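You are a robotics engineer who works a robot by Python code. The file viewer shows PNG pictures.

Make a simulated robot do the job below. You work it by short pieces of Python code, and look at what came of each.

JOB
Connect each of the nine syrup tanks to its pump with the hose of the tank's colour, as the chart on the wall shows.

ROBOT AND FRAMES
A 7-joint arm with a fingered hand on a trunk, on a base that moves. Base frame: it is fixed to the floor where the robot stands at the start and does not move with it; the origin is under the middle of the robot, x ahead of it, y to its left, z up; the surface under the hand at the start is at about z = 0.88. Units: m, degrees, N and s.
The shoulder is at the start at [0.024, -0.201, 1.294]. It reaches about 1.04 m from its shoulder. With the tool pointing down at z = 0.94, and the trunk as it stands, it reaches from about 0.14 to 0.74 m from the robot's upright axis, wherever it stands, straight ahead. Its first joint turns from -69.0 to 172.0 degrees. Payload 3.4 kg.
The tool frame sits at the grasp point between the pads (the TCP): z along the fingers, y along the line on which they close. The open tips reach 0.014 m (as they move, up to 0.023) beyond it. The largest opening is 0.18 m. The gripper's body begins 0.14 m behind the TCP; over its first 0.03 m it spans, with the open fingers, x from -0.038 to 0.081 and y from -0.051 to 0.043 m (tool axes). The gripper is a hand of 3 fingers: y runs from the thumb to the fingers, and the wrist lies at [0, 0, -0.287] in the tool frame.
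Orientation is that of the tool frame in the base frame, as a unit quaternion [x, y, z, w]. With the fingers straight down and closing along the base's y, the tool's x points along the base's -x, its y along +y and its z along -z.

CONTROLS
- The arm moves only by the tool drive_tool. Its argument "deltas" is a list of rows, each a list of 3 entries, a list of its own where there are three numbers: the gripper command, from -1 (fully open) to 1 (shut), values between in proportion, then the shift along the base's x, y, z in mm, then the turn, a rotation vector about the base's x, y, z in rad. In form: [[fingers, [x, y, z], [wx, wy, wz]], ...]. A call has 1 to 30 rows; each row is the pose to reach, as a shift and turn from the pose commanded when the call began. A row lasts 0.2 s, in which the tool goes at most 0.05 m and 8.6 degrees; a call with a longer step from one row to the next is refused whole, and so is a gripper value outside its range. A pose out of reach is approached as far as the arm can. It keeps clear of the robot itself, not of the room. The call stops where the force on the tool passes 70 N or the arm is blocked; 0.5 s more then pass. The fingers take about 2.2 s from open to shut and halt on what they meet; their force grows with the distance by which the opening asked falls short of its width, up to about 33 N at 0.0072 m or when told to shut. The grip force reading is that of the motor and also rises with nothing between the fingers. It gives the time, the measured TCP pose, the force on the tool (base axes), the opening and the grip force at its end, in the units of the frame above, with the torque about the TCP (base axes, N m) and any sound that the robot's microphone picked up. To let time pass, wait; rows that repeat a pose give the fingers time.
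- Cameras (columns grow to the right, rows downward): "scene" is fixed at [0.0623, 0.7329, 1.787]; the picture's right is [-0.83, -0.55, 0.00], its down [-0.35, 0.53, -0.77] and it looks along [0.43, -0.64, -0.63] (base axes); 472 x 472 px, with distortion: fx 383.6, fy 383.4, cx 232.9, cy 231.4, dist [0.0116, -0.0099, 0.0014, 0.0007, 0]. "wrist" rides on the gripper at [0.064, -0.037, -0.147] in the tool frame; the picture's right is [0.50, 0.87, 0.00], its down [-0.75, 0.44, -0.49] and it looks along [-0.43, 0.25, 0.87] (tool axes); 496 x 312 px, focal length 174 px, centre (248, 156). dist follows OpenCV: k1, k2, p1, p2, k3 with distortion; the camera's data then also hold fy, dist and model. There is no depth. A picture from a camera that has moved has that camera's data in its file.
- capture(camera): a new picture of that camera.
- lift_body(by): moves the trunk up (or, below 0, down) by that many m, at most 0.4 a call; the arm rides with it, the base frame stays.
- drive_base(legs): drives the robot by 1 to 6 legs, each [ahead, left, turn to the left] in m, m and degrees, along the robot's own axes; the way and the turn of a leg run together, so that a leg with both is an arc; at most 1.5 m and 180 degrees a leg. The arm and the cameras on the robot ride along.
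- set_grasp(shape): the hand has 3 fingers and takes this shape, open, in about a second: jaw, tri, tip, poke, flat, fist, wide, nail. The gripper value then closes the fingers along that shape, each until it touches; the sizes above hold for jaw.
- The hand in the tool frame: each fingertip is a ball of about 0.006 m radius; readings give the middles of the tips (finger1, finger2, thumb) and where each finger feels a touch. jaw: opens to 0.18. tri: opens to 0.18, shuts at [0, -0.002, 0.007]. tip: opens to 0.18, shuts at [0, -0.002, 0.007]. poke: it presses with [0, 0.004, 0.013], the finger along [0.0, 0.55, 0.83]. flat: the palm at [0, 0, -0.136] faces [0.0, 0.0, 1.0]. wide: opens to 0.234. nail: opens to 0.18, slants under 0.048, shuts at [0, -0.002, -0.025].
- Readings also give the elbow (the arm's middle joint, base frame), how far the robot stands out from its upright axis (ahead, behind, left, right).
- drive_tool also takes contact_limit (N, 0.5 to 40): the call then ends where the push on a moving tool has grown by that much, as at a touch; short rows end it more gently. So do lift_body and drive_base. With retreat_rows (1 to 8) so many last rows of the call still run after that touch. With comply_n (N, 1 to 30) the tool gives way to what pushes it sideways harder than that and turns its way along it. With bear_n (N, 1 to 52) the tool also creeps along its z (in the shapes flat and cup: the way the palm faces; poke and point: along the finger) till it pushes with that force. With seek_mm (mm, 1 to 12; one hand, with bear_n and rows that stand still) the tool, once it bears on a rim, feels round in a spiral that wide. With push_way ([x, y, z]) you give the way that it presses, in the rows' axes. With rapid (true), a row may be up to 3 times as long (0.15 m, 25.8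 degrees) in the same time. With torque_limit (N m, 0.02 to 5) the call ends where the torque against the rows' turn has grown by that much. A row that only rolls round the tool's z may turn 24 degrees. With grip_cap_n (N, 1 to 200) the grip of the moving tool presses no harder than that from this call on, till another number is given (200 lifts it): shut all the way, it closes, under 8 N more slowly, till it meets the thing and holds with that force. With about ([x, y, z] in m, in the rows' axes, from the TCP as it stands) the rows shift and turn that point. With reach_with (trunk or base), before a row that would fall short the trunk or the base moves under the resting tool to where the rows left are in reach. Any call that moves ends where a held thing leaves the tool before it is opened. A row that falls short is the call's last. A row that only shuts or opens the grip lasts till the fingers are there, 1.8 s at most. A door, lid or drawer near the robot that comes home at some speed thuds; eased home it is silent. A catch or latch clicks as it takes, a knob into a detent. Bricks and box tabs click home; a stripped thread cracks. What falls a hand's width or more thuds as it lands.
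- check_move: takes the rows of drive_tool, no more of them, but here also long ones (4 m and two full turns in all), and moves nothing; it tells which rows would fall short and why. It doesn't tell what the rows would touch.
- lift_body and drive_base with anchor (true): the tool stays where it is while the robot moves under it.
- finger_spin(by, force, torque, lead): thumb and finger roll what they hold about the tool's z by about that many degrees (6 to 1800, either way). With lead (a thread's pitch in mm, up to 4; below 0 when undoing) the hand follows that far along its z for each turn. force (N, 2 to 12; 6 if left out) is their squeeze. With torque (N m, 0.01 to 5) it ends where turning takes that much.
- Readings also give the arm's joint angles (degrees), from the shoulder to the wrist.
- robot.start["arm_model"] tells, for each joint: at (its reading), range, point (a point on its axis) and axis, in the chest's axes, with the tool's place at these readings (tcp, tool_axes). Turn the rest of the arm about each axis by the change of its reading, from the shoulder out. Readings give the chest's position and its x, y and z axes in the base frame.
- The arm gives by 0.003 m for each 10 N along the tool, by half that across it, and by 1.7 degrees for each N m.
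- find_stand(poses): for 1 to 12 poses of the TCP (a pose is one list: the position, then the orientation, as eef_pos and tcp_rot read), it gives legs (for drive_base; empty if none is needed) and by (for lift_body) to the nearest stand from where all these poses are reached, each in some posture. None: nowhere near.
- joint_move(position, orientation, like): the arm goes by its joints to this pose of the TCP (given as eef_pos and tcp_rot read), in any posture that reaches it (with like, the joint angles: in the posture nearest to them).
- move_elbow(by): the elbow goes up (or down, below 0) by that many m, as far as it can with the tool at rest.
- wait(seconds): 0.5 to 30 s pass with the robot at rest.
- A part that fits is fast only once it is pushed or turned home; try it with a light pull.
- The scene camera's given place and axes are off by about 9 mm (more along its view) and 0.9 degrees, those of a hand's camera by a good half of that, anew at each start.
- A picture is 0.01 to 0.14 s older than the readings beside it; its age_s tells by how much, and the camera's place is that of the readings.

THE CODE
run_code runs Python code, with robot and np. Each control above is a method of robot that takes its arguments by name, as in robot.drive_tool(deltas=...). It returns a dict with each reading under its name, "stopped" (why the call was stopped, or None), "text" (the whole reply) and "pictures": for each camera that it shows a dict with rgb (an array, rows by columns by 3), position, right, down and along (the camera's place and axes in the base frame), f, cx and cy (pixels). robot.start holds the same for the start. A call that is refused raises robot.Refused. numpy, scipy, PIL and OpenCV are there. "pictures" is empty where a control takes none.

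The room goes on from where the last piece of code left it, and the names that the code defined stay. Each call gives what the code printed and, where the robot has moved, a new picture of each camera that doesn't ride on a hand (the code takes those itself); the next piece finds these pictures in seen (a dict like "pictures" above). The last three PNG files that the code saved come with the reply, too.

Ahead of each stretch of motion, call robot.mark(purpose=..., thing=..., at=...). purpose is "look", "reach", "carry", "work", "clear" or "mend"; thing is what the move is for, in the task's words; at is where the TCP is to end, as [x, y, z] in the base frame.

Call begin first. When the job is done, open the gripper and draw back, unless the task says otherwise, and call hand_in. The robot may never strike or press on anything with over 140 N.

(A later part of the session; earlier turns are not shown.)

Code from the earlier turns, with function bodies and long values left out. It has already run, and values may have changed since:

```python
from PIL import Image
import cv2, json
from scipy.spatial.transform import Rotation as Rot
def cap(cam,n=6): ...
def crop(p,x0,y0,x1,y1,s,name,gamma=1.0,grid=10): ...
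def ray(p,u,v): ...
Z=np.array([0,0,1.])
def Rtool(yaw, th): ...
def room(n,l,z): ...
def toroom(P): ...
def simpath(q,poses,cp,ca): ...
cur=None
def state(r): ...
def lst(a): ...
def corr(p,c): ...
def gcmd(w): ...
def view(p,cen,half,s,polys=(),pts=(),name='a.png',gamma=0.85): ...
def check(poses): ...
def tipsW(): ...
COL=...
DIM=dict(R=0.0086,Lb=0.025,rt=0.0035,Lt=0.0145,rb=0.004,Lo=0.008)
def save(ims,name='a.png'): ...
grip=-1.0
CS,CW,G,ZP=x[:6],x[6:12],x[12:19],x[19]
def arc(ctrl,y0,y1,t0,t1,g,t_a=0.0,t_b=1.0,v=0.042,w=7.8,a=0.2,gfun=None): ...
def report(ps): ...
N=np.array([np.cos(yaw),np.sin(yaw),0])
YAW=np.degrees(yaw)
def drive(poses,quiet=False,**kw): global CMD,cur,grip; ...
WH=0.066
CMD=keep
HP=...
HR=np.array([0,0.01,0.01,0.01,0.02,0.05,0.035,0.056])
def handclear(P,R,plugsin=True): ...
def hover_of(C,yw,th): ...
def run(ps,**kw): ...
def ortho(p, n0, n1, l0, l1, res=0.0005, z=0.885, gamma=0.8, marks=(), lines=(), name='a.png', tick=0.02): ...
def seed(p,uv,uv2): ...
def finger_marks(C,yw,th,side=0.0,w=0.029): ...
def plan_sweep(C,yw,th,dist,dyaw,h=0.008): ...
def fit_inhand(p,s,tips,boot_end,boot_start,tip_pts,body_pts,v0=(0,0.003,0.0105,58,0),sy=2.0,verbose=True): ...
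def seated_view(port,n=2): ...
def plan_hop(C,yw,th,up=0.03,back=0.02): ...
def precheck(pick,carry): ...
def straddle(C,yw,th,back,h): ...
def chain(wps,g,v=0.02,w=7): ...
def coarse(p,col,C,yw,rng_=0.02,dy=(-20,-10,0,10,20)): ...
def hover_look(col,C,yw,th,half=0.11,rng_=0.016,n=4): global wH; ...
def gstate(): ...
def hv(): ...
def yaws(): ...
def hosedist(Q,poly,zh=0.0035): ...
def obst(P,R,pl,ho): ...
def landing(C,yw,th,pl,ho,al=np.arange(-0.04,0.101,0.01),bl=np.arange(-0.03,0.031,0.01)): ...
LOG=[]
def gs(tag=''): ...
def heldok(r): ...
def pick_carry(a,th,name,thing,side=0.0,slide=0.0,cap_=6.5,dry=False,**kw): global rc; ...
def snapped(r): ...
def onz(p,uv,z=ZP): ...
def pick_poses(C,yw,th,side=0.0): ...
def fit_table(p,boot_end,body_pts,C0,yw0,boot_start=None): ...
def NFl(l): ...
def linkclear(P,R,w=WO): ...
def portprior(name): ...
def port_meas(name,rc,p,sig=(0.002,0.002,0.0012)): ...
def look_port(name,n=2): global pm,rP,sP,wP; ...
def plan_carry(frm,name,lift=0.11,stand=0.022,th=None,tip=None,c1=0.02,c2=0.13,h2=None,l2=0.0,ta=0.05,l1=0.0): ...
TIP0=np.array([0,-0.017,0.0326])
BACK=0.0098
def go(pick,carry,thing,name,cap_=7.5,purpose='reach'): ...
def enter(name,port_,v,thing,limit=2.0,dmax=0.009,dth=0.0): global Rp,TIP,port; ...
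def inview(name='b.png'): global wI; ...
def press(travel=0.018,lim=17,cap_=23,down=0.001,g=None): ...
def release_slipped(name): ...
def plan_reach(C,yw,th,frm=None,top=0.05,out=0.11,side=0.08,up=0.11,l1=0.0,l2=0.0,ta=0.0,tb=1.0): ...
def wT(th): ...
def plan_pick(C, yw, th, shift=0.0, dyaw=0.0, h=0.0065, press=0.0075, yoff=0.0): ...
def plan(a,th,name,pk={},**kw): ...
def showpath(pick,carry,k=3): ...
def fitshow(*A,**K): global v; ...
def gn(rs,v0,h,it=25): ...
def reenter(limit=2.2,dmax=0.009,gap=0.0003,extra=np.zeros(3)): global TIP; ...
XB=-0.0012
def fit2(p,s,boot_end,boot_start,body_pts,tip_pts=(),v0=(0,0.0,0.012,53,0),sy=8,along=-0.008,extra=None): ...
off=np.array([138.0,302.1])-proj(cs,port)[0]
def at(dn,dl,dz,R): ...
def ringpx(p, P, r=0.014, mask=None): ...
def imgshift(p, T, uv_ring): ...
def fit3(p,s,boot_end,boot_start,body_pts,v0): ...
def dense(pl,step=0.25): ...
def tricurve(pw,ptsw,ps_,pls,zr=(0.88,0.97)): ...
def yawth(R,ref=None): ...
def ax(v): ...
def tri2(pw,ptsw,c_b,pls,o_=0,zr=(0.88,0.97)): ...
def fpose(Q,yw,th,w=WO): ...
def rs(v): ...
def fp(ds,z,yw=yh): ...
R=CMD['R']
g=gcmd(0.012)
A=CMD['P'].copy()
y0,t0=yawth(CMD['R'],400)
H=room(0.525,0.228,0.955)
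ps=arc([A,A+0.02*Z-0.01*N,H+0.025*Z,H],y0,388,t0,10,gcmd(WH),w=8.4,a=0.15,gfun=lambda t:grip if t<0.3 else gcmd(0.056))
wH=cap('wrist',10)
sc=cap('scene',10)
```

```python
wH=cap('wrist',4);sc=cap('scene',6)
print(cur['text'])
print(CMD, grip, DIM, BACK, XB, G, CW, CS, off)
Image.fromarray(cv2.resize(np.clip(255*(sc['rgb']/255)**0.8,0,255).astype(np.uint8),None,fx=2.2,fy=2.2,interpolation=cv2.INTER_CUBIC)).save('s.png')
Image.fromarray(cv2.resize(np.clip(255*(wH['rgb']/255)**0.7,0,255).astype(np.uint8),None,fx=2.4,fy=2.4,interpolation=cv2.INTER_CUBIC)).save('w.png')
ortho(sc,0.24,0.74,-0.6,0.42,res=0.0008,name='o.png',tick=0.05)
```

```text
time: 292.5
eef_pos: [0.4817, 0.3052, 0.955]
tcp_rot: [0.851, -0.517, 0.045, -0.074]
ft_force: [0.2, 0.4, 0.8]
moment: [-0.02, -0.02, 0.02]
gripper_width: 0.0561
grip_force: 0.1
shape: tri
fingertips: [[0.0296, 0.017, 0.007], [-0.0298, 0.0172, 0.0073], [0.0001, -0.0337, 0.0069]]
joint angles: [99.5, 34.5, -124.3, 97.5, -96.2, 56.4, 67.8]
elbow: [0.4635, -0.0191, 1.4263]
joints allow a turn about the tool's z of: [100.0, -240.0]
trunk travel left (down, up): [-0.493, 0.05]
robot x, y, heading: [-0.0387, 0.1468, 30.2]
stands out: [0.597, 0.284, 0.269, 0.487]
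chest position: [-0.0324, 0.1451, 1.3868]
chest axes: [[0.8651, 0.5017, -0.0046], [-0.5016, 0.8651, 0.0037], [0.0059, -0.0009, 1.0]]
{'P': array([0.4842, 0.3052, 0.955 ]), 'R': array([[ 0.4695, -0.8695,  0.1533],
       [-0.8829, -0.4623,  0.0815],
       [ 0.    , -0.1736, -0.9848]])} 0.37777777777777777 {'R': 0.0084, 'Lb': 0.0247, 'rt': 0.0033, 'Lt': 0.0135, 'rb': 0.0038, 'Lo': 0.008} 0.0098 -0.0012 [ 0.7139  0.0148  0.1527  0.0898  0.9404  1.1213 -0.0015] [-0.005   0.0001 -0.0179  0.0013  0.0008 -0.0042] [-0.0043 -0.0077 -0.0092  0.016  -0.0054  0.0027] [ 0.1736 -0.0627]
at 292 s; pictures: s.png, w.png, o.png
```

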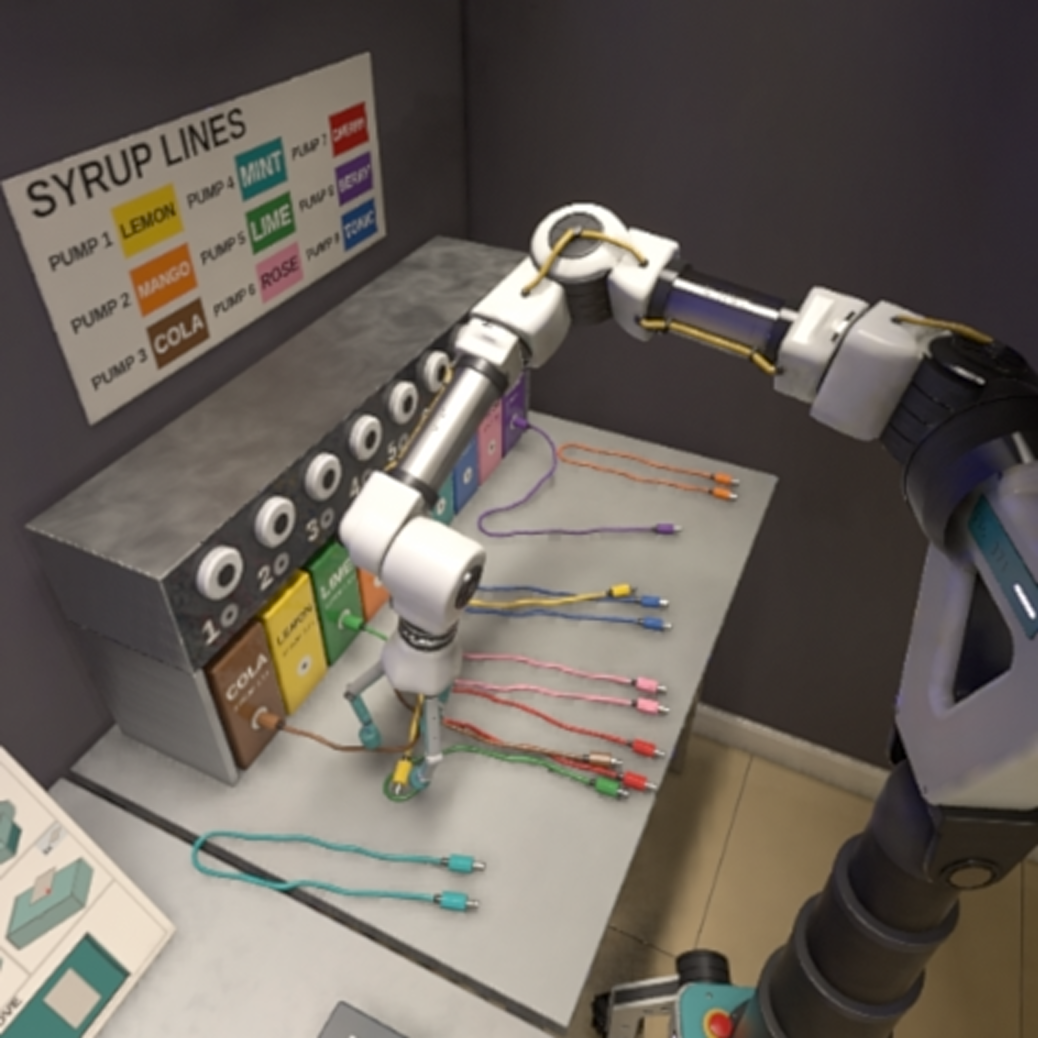

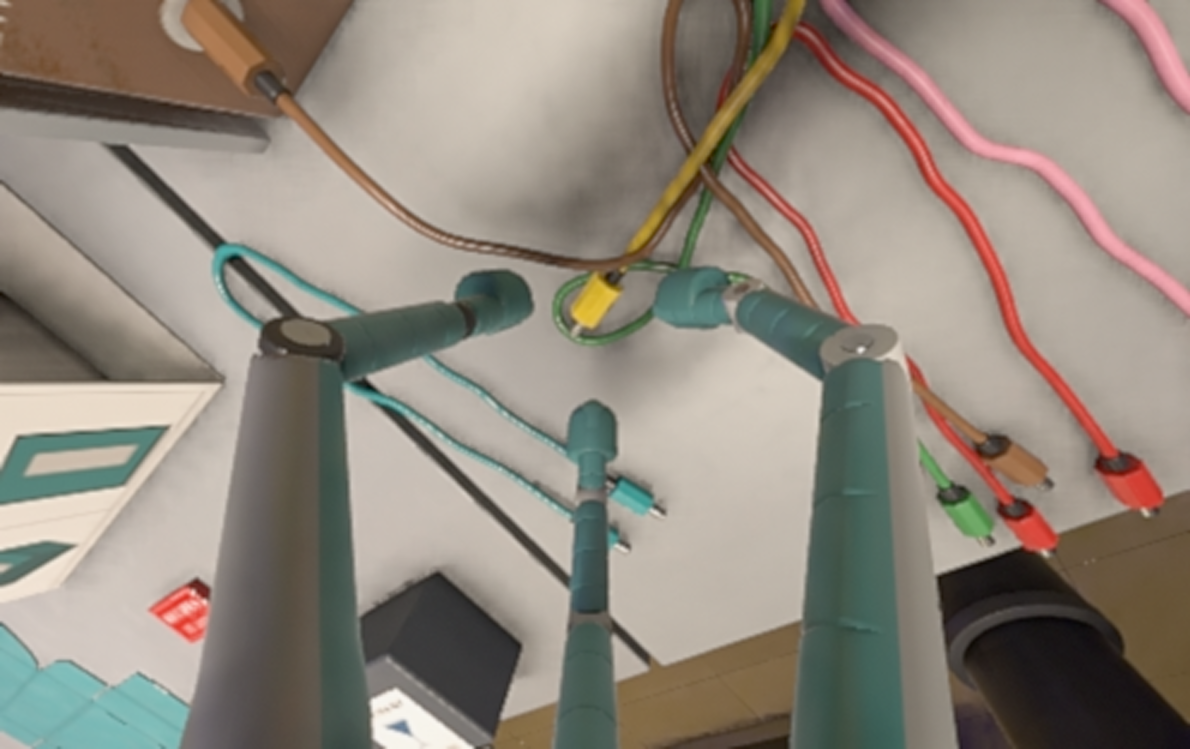

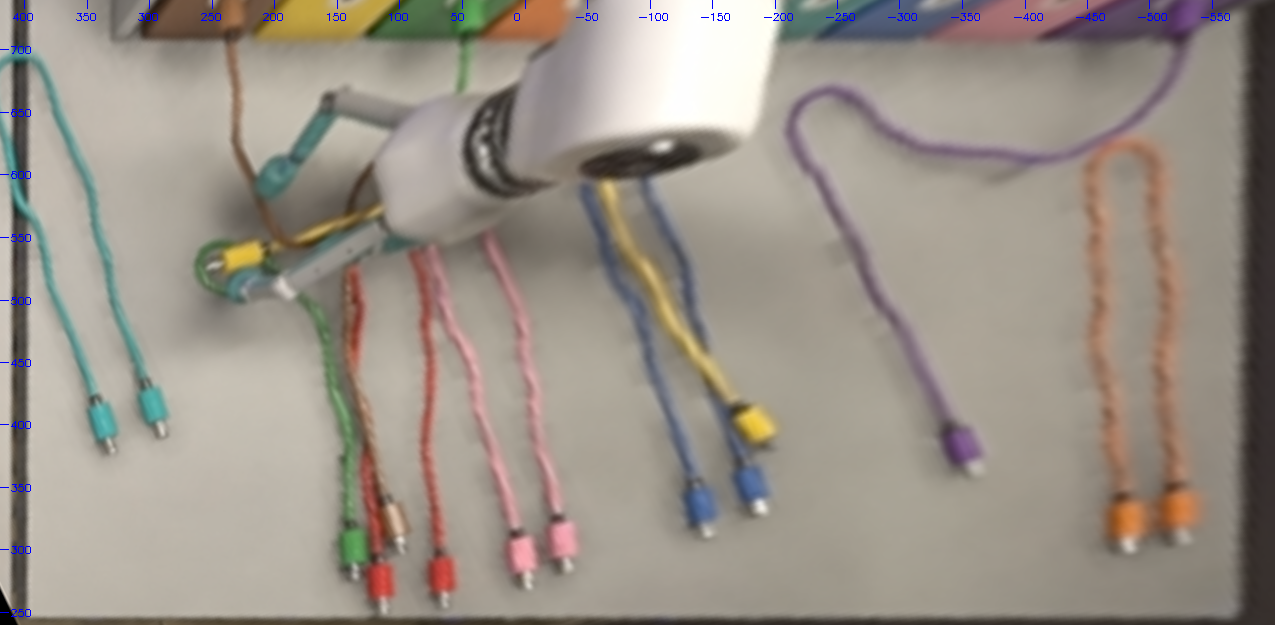

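```python
save([crop(wH,215,90,305,160,8,None,0.7)],'a.png')
save([crop(sc,160,320,230,380,10,None,0.8)],'b.png')
ortho(wH,0.40,0.66,0.08,0.36,res=0.0004,z=0.885,name='o.png')
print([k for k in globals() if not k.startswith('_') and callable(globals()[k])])
```

```text
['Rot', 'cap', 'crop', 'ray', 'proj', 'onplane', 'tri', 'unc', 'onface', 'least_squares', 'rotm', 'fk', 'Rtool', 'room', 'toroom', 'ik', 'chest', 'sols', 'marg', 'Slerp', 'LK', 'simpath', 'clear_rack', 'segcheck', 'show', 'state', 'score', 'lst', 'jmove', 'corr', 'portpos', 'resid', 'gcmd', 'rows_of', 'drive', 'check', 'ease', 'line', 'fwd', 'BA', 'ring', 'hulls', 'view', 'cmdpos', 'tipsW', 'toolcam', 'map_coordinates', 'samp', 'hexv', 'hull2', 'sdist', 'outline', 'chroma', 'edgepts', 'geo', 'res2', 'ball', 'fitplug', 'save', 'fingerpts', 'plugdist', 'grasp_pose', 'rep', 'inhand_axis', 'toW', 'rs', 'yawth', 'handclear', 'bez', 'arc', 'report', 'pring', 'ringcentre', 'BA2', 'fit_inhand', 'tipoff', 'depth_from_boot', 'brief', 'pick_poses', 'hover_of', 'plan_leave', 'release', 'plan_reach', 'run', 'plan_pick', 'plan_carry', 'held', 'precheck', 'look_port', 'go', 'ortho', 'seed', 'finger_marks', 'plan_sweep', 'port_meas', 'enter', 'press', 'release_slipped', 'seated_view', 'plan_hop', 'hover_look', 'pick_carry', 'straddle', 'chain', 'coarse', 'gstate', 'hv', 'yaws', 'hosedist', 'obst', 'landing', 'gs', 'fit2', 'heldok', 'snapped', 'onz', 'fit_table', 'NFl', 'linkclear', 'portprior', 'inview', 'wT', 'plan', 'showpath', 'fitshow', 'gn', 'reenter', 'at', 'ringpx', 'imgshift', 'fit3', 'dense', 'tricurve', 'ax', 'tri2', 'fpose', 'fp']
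at 292 s; pictures: a.png, b.png, o.png
```

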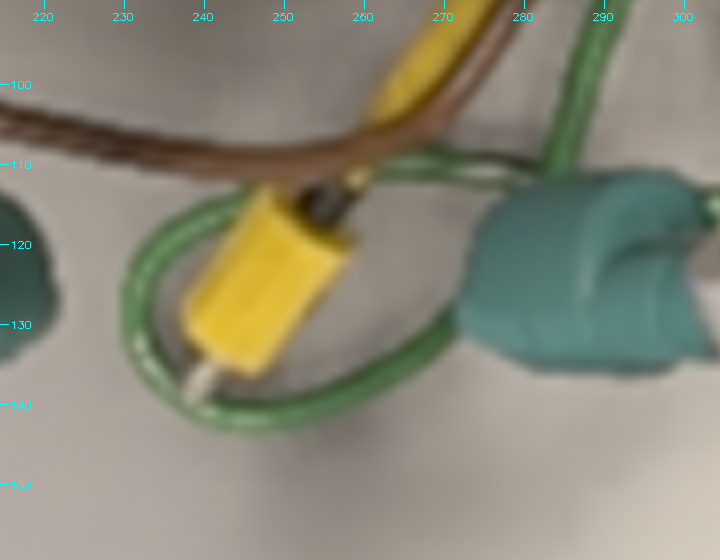

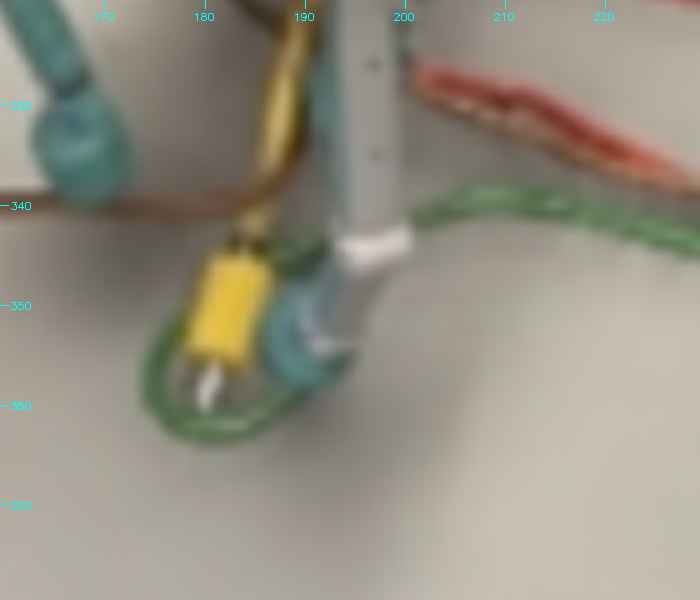

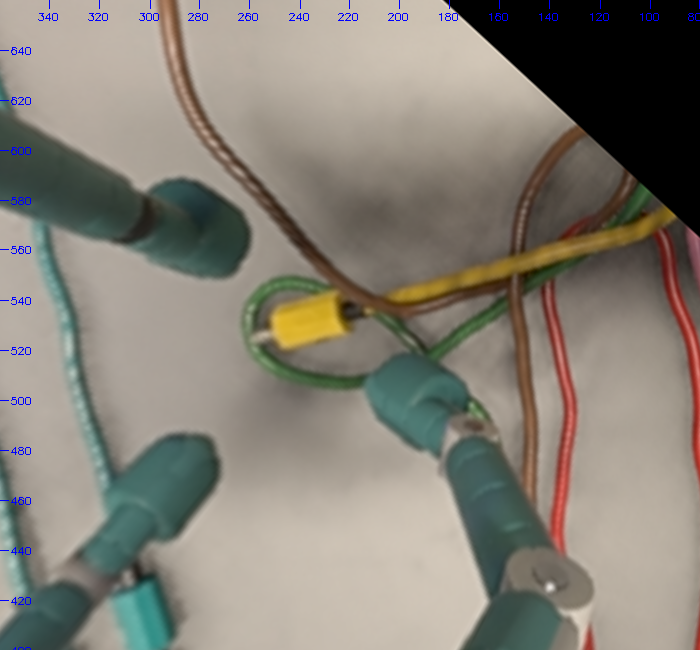

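```python
print([t for t,_ in LOG][-60:]); print(any('spiral' in r['text'] or 'seek' in r['text'] for _,r in LOG))
save([crop(sc,110,300,200,370,10,None,0.8)],'b.png')
save([crop(wH,150,60,290,150,7,None,0.7)],'a.png')
print(HP.shape,HR)
```

```text
['closed', 'lifted', 'down', 'open', 'closed', 'carried', 'entered', 'pressed', 'closed', 'closed', 'carried', 'touch', 'slid', 'closed', 'open', 'closed', 'closed', 'carried', 'entered', 'pressed', 'pressed', 'closed', 'hopped', 'closed', 'carried', 'entered', 'entered', 'pressed', 'held', 'back', 'touch', 'pre', 'regrip', 'pre', 'in', 'loose', 'regrip', 'in', 'pressed', 'open', 'open', 'closed']
False
(8, 3) [0.    0.01  0.01  0.01  0.02  0.05  0.035 0.056]
at 292 s; pictures: b.png, a.png
```

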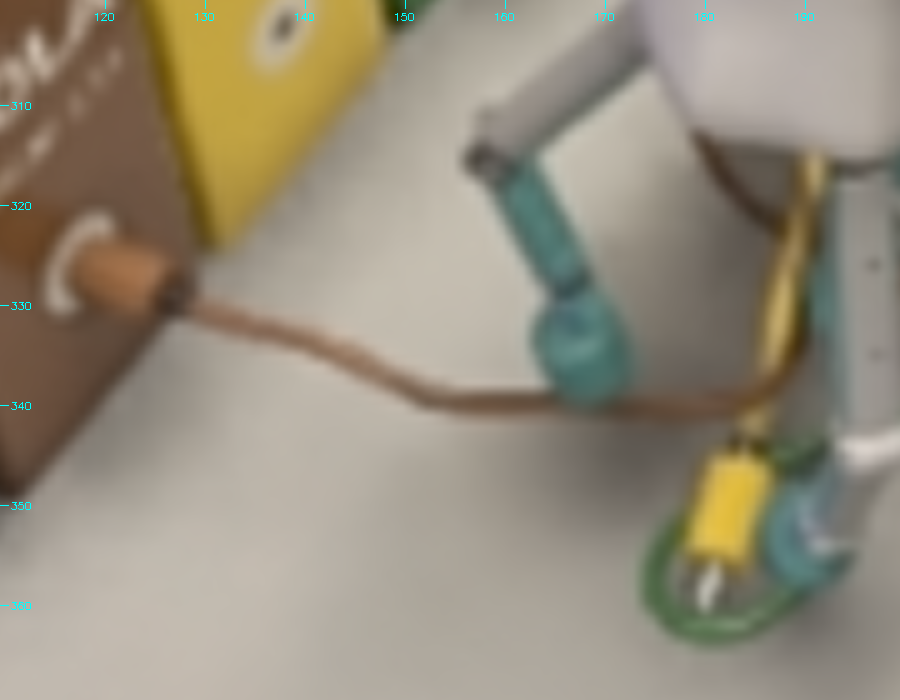

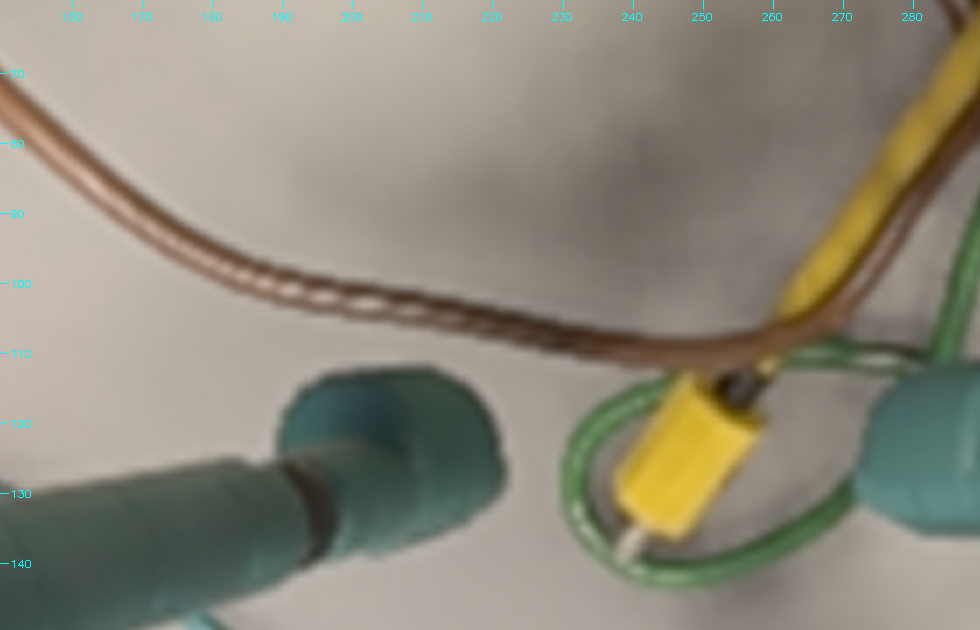

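```python
cs=corr(sc,CS)
Bw=tri2(wH,[(160,82),(175,94),(190,100.5),(205,103),(220,106),(235,109),(248,110),(258,108.5),(266,104)],cs,[[(129,330.5),(140,333.5),(150,338.5),(155,339.6),(165,339.7),(175,340.2),(183,340.2),(187,338.5),(189.5,334)]],off)
def tri_pt(uw,us,pw=None,ps=None):
    pw=pw or wH;o1,d1=ray(corr(pw,CW),*uw);o2,d2=ray(cs,*(np.array(us)-off))
    A=np.stack([d1,-d2],1);t=np.linalg.lstsq(A,o2-o1,rcond=None)[0];X1=o1+t[0]*d1;X2=o2+t[1]*d2
    print(toroom(X1).round(4),'gap',round(np.linalg.norm(X1-X2)*1e3,1));return X1
a=tri_pt((247.8,124.6),(182.6,350.3));b=tri_pt((238.8,138.7),(180.2,359.7));c=tri_pt((256,114),(184.5,343.2))
```

```text
Traceback (most recent call last):
  File "code159", line 2, in <module>
    Bw=tri2(wH,[(160,82),(175,94),(190,100.5),(205,103),(220,106),(235,109),(248,110),(258,108.5),(266,104)],cs,[[(129,330.5),(140,333.5),(150,338.5),(155,339.6),(165,339.7),(175,340.2),(183,340.2),(187,338.5),(189.5,334)]],off)
  File "code145", line 12, in tri2
    cw=corr(pw,CW);D=dense(pls);out=[]
                     ~~~~~^^^^^
  File "code141", line 2, in dense
    pl=np.array(pl,float);s=np.r_[0,np.cumsum(np.linalg.norm(np.diff(pl,axis=0),axis=1))];t=np.arange(0,s[-1],step);return np.c_[np.interp(t,s,pl[:,0]),np.interp(t,s,pl[:,1])]
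                                                                                                                                 ~~~~~~~~~^^^^^^^^^^^^^
ValueError: object too deep for desired array
at 292 s; pictures: none, as the robot has not moved
```

```python
Bw=tri2(wH,[(160,82),(175,94),(190,100.5),(205,103),(220,106),(235,109),(248,110),(258,108.5),(266,104)],cs,[(129,330.5),(140,333.5),(150,338.5),(155,339.6),(165,339.7),(175,340.2),(183,340.2),(187,338.5),(189.5,334)],off)
def tri_pt(uw,us,pw=None,ps=None):
    pw=pw or wH;o1,d1=ray(corr(pw,CW),*uw);o2,d2=ray(cs,*(np.array(us)-off))
    A=np.stack([d1,-d2],1);t=np.linalg.lstsq(A,o2-o1,rcond=None)[0];X1=o1+t[0]*d1;X2=o2+t[1]*d2
    print(toroom(X1).round(4),'gap',round(np.linalg.norm(X1-X2)*1e3,1));return X1
a=tri_pt((247.8,124.6),(182.6,350.3));b=tri_pt((238.8,138.7),(180.2,359.7));c=tri_pt((256,114),(184.5,343.2))
for z in (0.888,0.891,0.894): print(z,toroom(onz(wH,(247.8,124.6),z)).round(4),toroom(onz(wH,(238.8,138.7),z-0.003)).round(4),toroom(onz(wH,(256,114),z+0.003)).round(4))
```

```text
(160, 82) [0.6232 0.2608 0.9405] 0.08 width 0.0025
(175, 94) [0.6072 0.2593 0.9365] 0.0 width 0.003
(190, 100.5) [0.5936 0.2533 0.9325] 0.08 width 0.0035
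(205, 103) [0.5823 0.2443 0.9275] 0.09 width 0.0035
(220, 106) [0.5701 0.2353 0.9225] 0.08 width 0.0035
(235, 109) [0.5574 0.2259 0.917 ] 0.02 width 0.0035
(248, 110) [0.5473 0.2165 0.911 ] 0.09 width 0.0035
(258, 108.5) [0.5411 0.2078 0.9045] 0.05 width 0.004
(266, 104) [0.539  0.1982 0.899 ] 0.06 width 0.0045
[0.533  0.2322 0.8948] gap 1.8
[0.5252 0.2559 0.89  ] gap 0.8
[0.5373 0.2144 0.9004] gap 1.8
0.888 [0.5323 0.2342 0.888 ] [0.5245 0.2579 0.885 ] [0.5366 0.2164 0.891 ]
0.891 [0.5326 0.2333 0.891 ] [0.5249 0.2567 0.888 ] [0.5368 0.2158 0.894 ]
0.894 [0.5329 0.2325 0.894 ] [0.5253 0.2556 0.891 ] [0.5371 0.2152 0.897 ]
at 292 s; pictures: none, as the robot has not moved
```

```python
def apose(C,yw,th=7,zf=None):
    # top pinch across the plug: yw is the heading of the thumb side
    R=Rtool(yw,th);P=C-R@np.array([0,-0.004,0.007])
    if zf is not None: P[2]=zf-(R@np.array([0,0.011,0.007]))[2]
    return P,R
C1=room(0.5328,0.2335,0.8938)
PA,RA=apose(C1,385,7,0.8922)
H=CMD['P'];rv=Rot.from_matrix(RA@CMD['R'].T).as_rotvec();D=PA-H
down=[(H+D*np.array([min(1,t*1.6),min(1,t*1.6),t]),Rot.from_rotvec(rv*min(1,t*1.5)).as_matrix()@CMD['R'],gcmd(0.033)) for t in(0.1,0.35,0.62,0.85,0.96,1.0)]
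print(toroom(PA),check(down).split('\n')[0])
C2=room(0.478,0.270,0.888)
PB,RB=apose(C2,385+16,7,0.8885)
H2,R2=hover_of(C2,491,49);P2,R2=pick_poses(C2,491,49)
re=arc([PB,PB+0.05*Z,H2+0.03*Z,H2],401,491,7,49,gcmd(WH),0.1,1.0)
pk=[(P2-0.0075*Z,R2,grip)]
car=plan_carry(dict(P=pk[0][0],R=R2,g=grip),'lemon') 
print(len(re),len(car),yawth(R2))
```

```text
[0.5282 0.2322 0.9005] every row is in reach
18 36 (np.float64(131.0), np.float64(49.0))
at 292 s; pictures: scene
```

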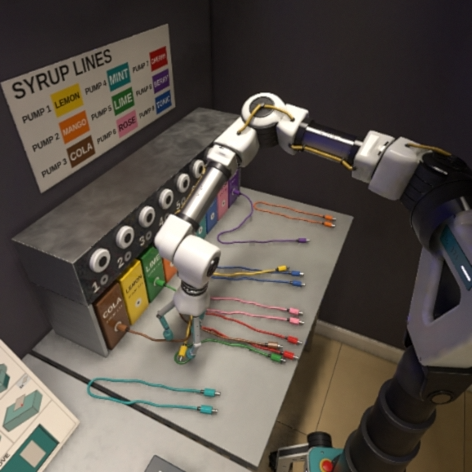

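```python
def carry2(frm,y0,name,th=52,tip=None,stand=0.022,c1=None,c2=None,ta=0.05,tb=0.98,yend=None):
    tip=TIP0 if tip is None else tip;port=portprior(name);yend=360+YAW if yend is None else yend
    Rp=Rtool(yend,th);Pe=port-stand*N-Rp@tip;t0=yawth(frm['R'])[1];P0=frm['P']
    return arc([P0,P0+c1,Pe+c2,Pe],y0,yend,t0,th,frm['g'],ta,tb,w=8.4,v=0.046,a=0.15)
car=carry2(dict(P=pk[0][0],R=R2,g=grip),491,'lemon',c1=room(0,0,0.11),c2=room(-0.11,0.0,0.05))
allp=[down[-1],(PA+0.02*Z,RA,grip),(PB,RB,grip)]+re[2::3]+pk+car[1::2]+[car[-1]]
print(len(allp),check(allp))
s=state(cur);out=simpath(s['q'],[(P,R) for P,R,g in [down[-1],(PB,RB,grip)]+re+pk+car],s['cp'],s['ca'])
for (P,R,g),o in list(zip([down[-1],(PB,RB,grip)]+re+pk+car,out))[::3]: print(toroom(P).round(3),np.round(yawth(R,430)),np.round(handclear(P,R),3),o[0].round(0),round(o[1],4))
print([j['range'] for j in robot.start['arm_model']['joints']] if 'joints' in robot.start['arm_model'] else robot.start['arm_model'])
```

```text
20 every row is in reach
fingertips at the last pose, as now bent (base frame): [[0.615, 0.242, 0.929], [0.606, 0.301, 0.929], [0.642, 0.276, 0.969]]
[0.528 0.232 0.9  ] [385.   7.] [ 0.079 -0.008] [  77.    6. -147.   22.  -20.  103.   13.] 0.0659
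[0.474 0.267 0.902] [401.   7.] [ 0.138 -0.006] [  77.   -2. -147.   22.  -29.  104.    8.] 0.0652
[0.476 0.265 0.926] [413.  13.] [0.157 0.019] [  77.   -1. -125.   25.  -62.  106.    5.] 0.0
[0.48  0.261 0.944] [434.  22.] [0.144 0.041] [  84.    8. -116.   53.  -78.   97.    4.] 0.0
[0.485 0.256 0.953] [455.  32.] [0.128 0.054] [  87.   16. -112.   72.  -88.   89.   -4.] 0.0
[0.488 0.253 0.95 ] [476.  42.] [0.087 0.056] [  87.   25. -108.   85.  -96.   82.  -19.] 0.0
[0.489 0.252 0.941] [490.  49.] [0.035 0.05 ] [  84.   31. -104.   89.  -99.   77.  -35.] 0.0
[0.483 0.262 0.896] [491.  49.] [0.053 0.005] [  78.   29. -103.   85. -103.   75.  -36.] 0.0
[0.487 0.256 0.936] [477.  49.] [0.082 0.046] [  80.   31.  -99.   87. -100.   80.  -23.] 0.0
[0.503 0.238 0.968] [452.  50.] [0.121 0.078] [ 82.  34. -98.  87. -96.  82.  -4.] 0.0
[0.53  0.215 0.981] [428.  51.] [0.129 0.091] [ 83.  38. -97.  85. -93.  82.  14.] 0.0
[0.569 0.192 0.977] [403.  51.] [0.123 0.088] [ 82.  40. -96.  80. -92.  80.  31.] 0.0
[0.619 0.178 0.96 ] [379.  52.] [0.094 0.071] [ 80.  40. -95.  70. -91.  78.  46.] 0.0
[0.65  0.176 0.947] [369.  52.] [0.064 0.058] [ 78.  37. -94.  62. -91.  77.  51.] 0.0
{'at': [0.52, 121.32, 19.5, 101.89, -55.2, 99.66, 110.49], 'range': [[-66.0, 170.0], [-23.0, 147.0], [-147.0, 147.0], [2.0, 144.0], [-164.0, 164.0], [-115.0, 115.0], [-172.0, 172.0]], 'point': [[0.018, -0.1189, 0.0012], [0.018, -0.1938, 0.0016], [0.0174, -0.2921, 0.0622], [0.0461, -0.5158, 0.2129], [0.1568, -0.502, 0.2517], [0.3559, -0.3561, 0.2941], [0.3568, -0.3566, 0.2391]], 'axis': [[-0.0001, -1.0, 0.0055], [-0.9999, 0.0, -0.0105], [-0.0055, -0.8514, 0.5245], [-0.3422, 0.4944, 0.799], [0.9206, 0.3467, 0.1796], [-0.3499, 0.9367, -0.0152], [0.0166, -0.01, -0.9998]], 'slides': [False, False, False, False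, False, False, False], 'tcp': [0.3607, -0.359, 0.007], 'tool_axes': [[-0.9999, -0.0001, -0.0166], [0.0001, 1.0, -0.01], [0.0166, -0.01, -0.9998]]}
at 292 s; pictures: scene
```

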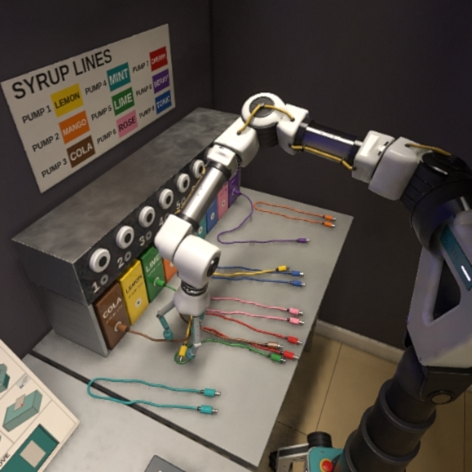

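```python
robot.mark(purpose='mend',thing='yellow hose plug lying on the green hose',at=lst(PA))
r=drive(down);print(toroom(tipsW()).round(4))
w=cap('wrist',3);sc2=cap('scene',3)
save([crop(w,205,90,295,160,7,None,0.7),crop(sc2,155,320,215,375,490/55,None,0.8)[:490]],'a.png')
```

```text
t=294.1 room [0.528  0.2318 0.9008] err [-0.2 -0.4  0.3] F [-0.2 -1.2  0.3] w 0.0312 gf 0.1 q [  94   31 -125   90  -94   54   66] elb [ 0.46 -0.07  1.39]  
[[0.5243 0.2095 0.8929]
 [0.5129 0.2478 0.8926]
 [0.5506 0.238  0.8957]]
Traceback (most recent call last):
  File "code163", line 4, in <module>
    save([crop(w,205,90,295,160,7,None,0.7),crop(sc2,155,320,215,375,490/55,None,0.8)[:490]],'a.png')
    ~~~~^^^^^^^^^^^^^^^^^^^^^^^^^^^^^^^^^^^^^^^^^^^^^^^^^^^^^^^^^^^^^^^^^^^^^^^^^^^^^^^^^^^^^^^^^^^^^
  File "code26", line 13, in save
    def save(ims,name='a.png'): Image.fromarray(np.hstack(ims)).save(name)
                                                ~~~~~~~~~^^^^^
ValueError: all the input array dimensions except for the concatenation axis must match exactly, but along dimension 0, the array at index 0 has size 490 and the array at index 1 has size 489
at 294 s; pictures: scene
```

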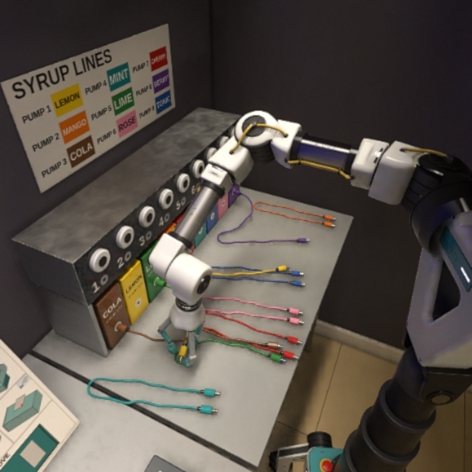

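```python
def save(ims,name='a.png'):
    h=max(i.shape[0] for i in ims);Image.fromarray(np.hstack([np.pad(i,((0,h-i.shape[0]),(0,0),(0,0))) for i in ims])).save(name)
save([crop(w,205,90,295,160,7,None,0.7),crop(sc2,155,320,215,375,9,None,0.8)],'a.png')
```

```text
at 294 s; pictures: a.png
```

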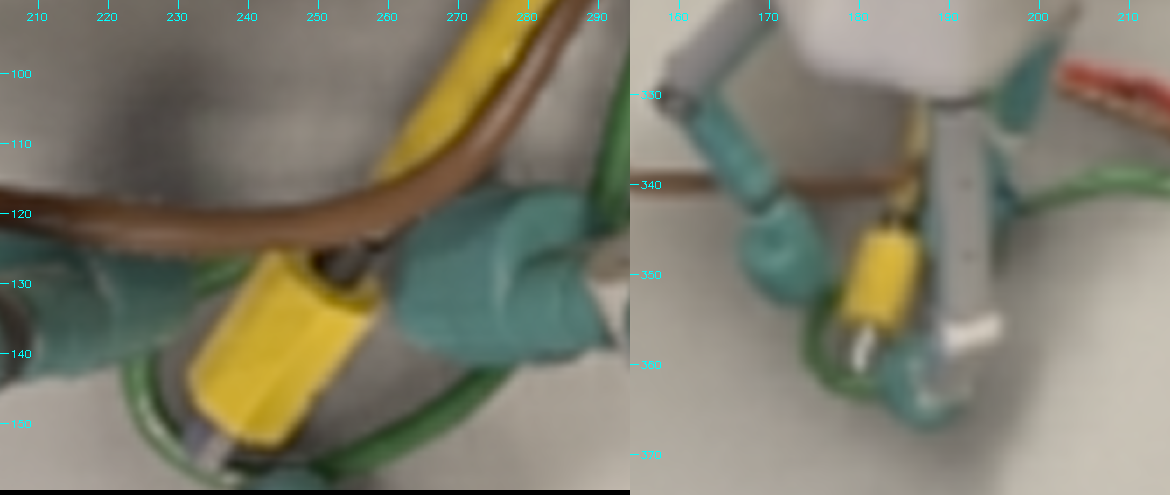

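```python
g=gcmd(0.016)
r=drive([(PA,RA,g),(PA,RA,g)],grip_cap_n=7.5);gs('closed')
if r.get('touch') and all(t is not None for t in r['touch']) and r['gripper_width']>0.019:
    robot.mark(purpose='carry',thing='yellow hose plug',at=lst(PB))
    ps=arc([PA,PA+room(-0.004,0.008,0.022),PB+room(0.004,-0.004,0.026),PB],385,401,7,7,g,0.1,0.9,v=0.02)
    r=drive(ps);gs('hopped')
w=cap('wrist',3);sc2=cap('scene',3)
save([crop(w,185,70,315,170,5,None,0.7),crop(sc2,150,320,230,400,6,None,0.8)],'a.png')
```

```text
t=295.5 room [0.5272 0.2315 0.9016] err [-1.  -0.7  1.1] F [-0.6  0.8  0.2] w 0.0173 gf 4.5 q [  94   31 -125   90  -94   54   66] elb [ 0.46 -0.07  1.39]  
      touch [[0.0094, 0.0049, 0.008], [-0.0076, 0.0038, 0.0086], [-0.0007, -0.0091, 0.009]] tips [[0.0098, 0.0087, 0.0065], [-0.01, 0.0072, 0.006], [-0.0005, -0.0128, 0.007]]
   closed F y 7.9 halfx 9.9  T y -12.8  dy 20.8 dz 0.8 gf 4.5 touch [True, True, True]  W [0.8941 0.8948 0.8963]
at 296 s; pictures: scene, a.png
```

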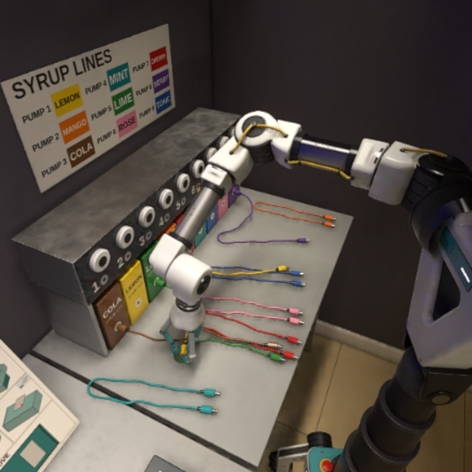

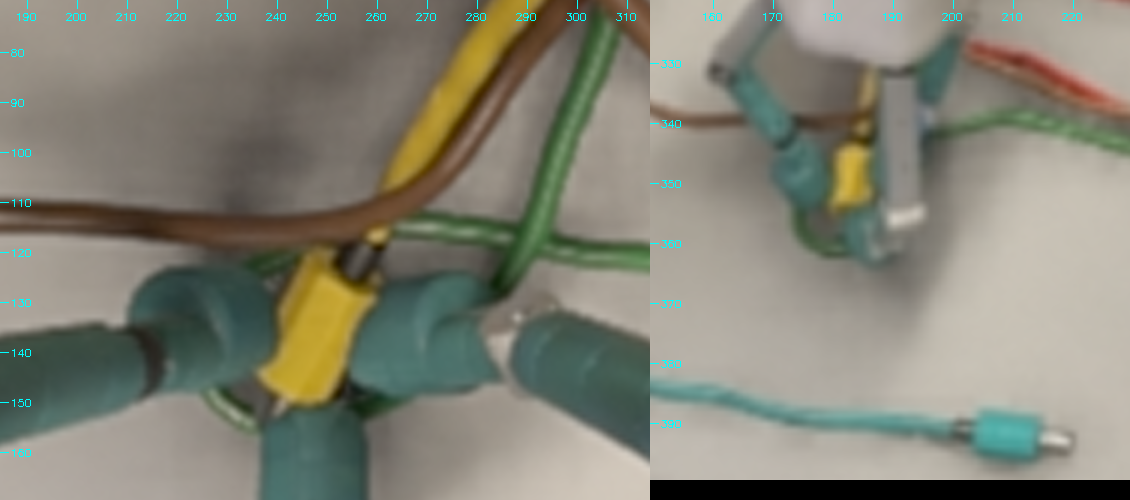

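```python
g=gcmd(0.0115)
robot.mark(purpose='carry',thing='yellow hose plug',at=lst(PB))
PB=PB+0.001*Z
ps=[(PA,RA,g)]+arc([PA,PA+room(-0.004,0.008,0.022),PB+room(0.004,-0.004,0.026),PB],385,401,7,7,g,0.1,0.9,v=0.02)
r=drive(ps,grip_cap_n=7.5);gs('hopped')
w=cap('wrist',3);sc2=cap('scene',3)
save([crop(w,165,50,335,190,4,None,0.7),crop(sc2,140,310,240,410,5.6,None,0.8)],'a.png')
```

```text
t=297.6 room [0.4734 0.2677 0.9001] err [-0.5  0.3  2.3] F [ 1.7 -1.1  3.6] w 0.0167 gf 7.2 q [  94   28 -124   95  -97   53   60] elb [ 0.46 -0.05  1.39]  
      touch [[0.0089, 0.0042, 0.0086], [-0.0085, 0.0029, 0.0109], [0.0009, -0.0106, 0.009]] tips [[0.0088, 0.0078, 0.0068], [-0.0081, 0.0076, 0.0057], [0.0001, -0.0138, 0.0067]]
   hopped F y 7.7 halfx 8.4  T y -13.8  dy 21.5 dz 0.5 gf 7.2 touch [True, True, True]  W [0.8924 0.8935 0.8952]
at 299 s; pictures: scene, a.png
```

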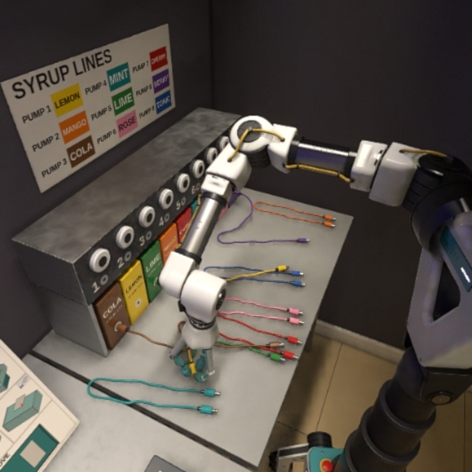

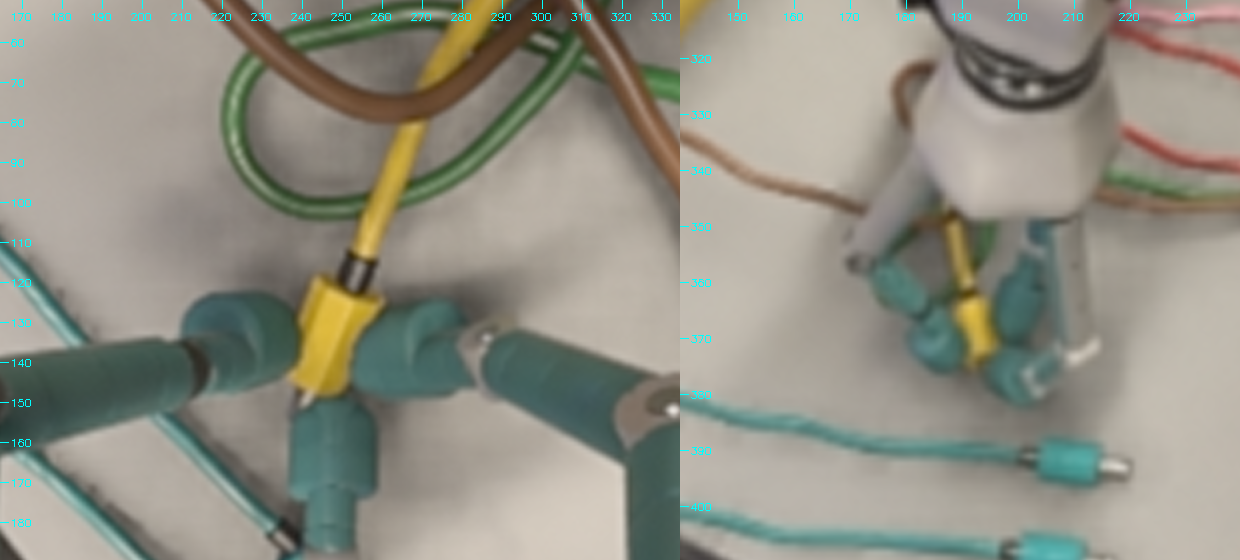

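```python
s=state(cur);cw=corr(w,CW)
Cn=onz(w,(247.5,133.5),0.889);Bn=onz(w,(254.3,113.5),0.893);print(toroom(Cn),np.degrees(np.arctan2(*(Cn-Bn)[[1,0]])))
yb=492
H2,R2=hover_of(Cn,yb,49)
P0=CMD['P'].copy()
re=[(P0+0.002*Z,RB,gcmd(0.034))]+arc([P0+0.002*Z,P0+0.055*Z,H2+0.025*Z,H2],401,yb,7,49,gcmd(WH),0.2,1.0,w=8.4,gfun=lambda t:gcmd(0.034+(WH-0.034)*np.clip((t-0.2)/0.4,0,1)))
re=[(P0+0.0015*Z,RB,grip),(P0+0.0015*Z,RB,gcmd(0.034))]+re[1:]
report(re)
robot.mark(purpose='reach',thing='yellow hose plug',at=lst(H2))
r=run(re)
a=hover_look('lemon',np.r_[Cn[:2],ZP],yb,49)
```

```text
[0.4806 0.2645 0.889 ] 143.8243075655589
rows 21 clear rack 0.027 table -0.009 | every row is in reach
t=304.1 room [0.491  0.2456 0.9392] err [-1.4 -1.  -0.6] F [-0.2 -0.2 -0.1] w 0.0655 gf 0.1 q [  66   50 -101   77  -41   56 -104] elb [ 0.4  -0.19  1.27]  
Traceback (most recent call last):
  File "code167", line 11, in <module>
    a=hover_look('lemon',np.r_[Cn[:2],ZP],yb,49)
  File "code67", line 18, in hover_look
    wH=cap('wrist',n);a=fitplug(wH,col,*coarse(wH,col,C,yw,rng_));print(a[:3],toroom(a[0]));q=toroom(a[0])
                                        ~~~~~~^^^^^^^^^^^^^^^^^^
  File "code67", line 3, in coarse
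    c=corr(p,CW);bg=np.array([0.02,0,-0.02]);u=chroma(COL[col])-bg;ul=np.linalg.norm(u);u/=ul
                                                      ~~~^^^^^
KeyError: 'lemon'
at 304 s; pictures: scene
```

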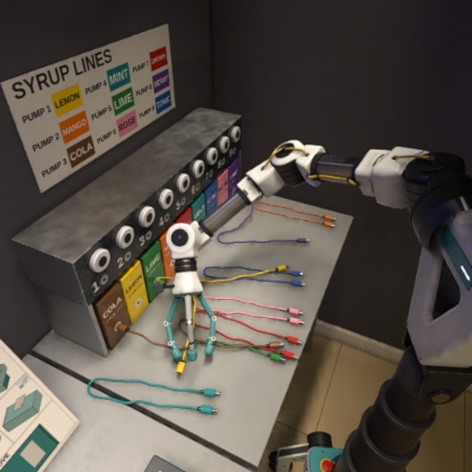

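```python
print(COL)
a=hover_look('yellow',np.r_[Cn[:2],ZP],yb,49)
sc=cap('scene',4);cs=corr(sc,CS)
ortho(sc,0.24,0.74,-0.4,0.42,res=0.0008,name='o.png',tick=0.05)
Image.fromarray(cv2.resize(np.clip(255*(wH['rgb']/255)**0.7,0,255).astype(np.uint8),None,fx=2.4,fy=2.4,interpolation=cv2.INTER_CUBIC)).save('w.png')
```

```text
{'g': [75, 140, 70], 'r': [205, 60, 48], 'm': [70, 150, 140], 'b': [55, 85, 150], 'p': [225, 140, 150], 'c': [130, 85, 55], 'y': [225, 185, 60], 'o': [215, 110, 45], 'v': [105, 55, 130]}
Traceback (most recent call last):
  File "code168", line 2, in <module>
    a=hover_look('yellow',np.r_[Cn[:2],ZP],yb,49)
  File "code67", line 18, in hover_look
    wH=cap('wrist',n);a=fitplug(wH,col,*coarse(wH,col,C,yw,rng_));print(a[:3],toroom(a[0]));q=toroom(a[0])
                                        ~~~~~~^^^^^^^^^^^^^^^^^^
  File "code67", line 3, in coarse
    c=corr(p,CW);bg=np.array([0.02,0,-0.02]);u=chroma(COL[col])-bg;ul=np.linalg.norm(u);u/=ul
                                                      ~~~^^^^^
KeyError: 'yellow'
at 304 s; pictures: none, as the robot has not moved
```

```python
a=hover_look('y',np.r_[Cn[:2],ZP],yb,49)
sc=cap('scene',4);cs=corr(sc,CS)
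ortho(sc,0.24,0.74,-0.4,0.42,res=0.0008,name='o.png',tick=0.05)
Image.fromarray(cv2.resize(np.clip(255*(wH['rgb']/255)**0.7,0,255).astype(np.uint8),None,fx=2.4,fy=2.4,interpolation=cv2.INTER_CUBIC)).save('w.png')
```

```text
(array([0.4507, 0.3505, 0.8881]), np.float64(492.0), 0) [0.4988 0.2778 0.8881]
at 304 s; pictures: a.png, o.png, w.png
```

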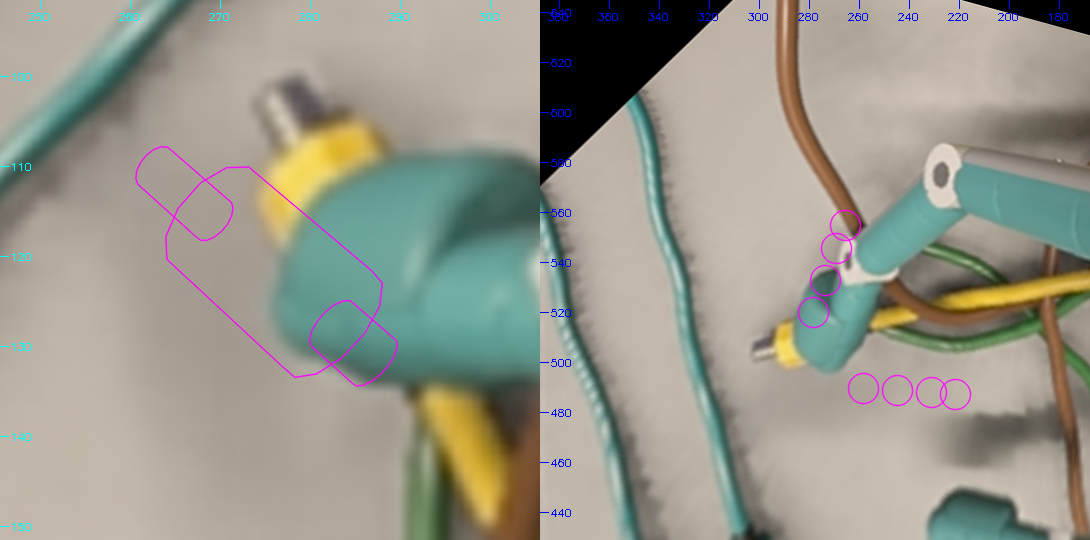

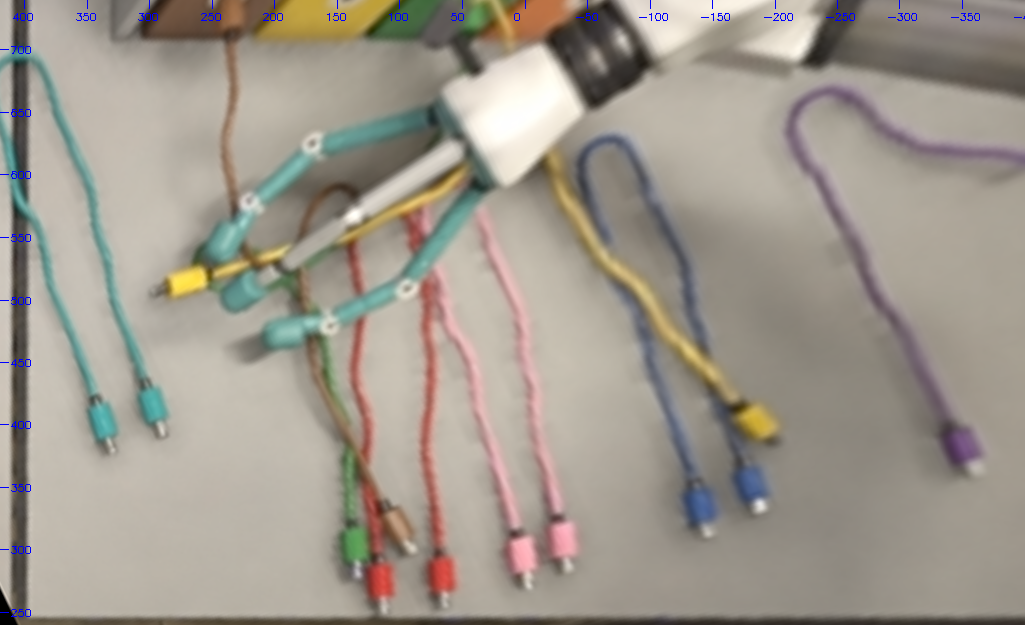

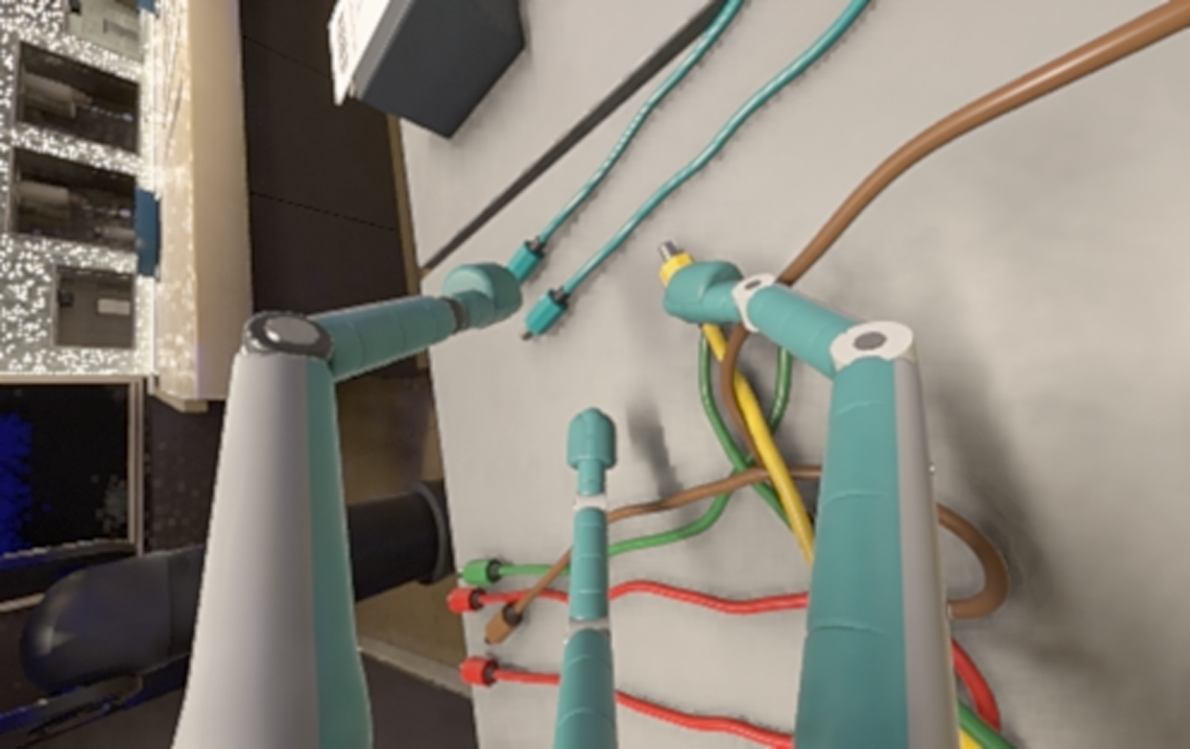

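```python
save([crop(wH,260,90,330,170,7,None,0.7),crop(sc,160,340,210,390,11,None,0.8)],'a.png')
ortho(wH,0.42,0.62,0.15,0.37,res=0.0003,z=0.885,name='o.png',tick=0.01);
```

```text
at 304 s; pictures: a.png, o.png
```

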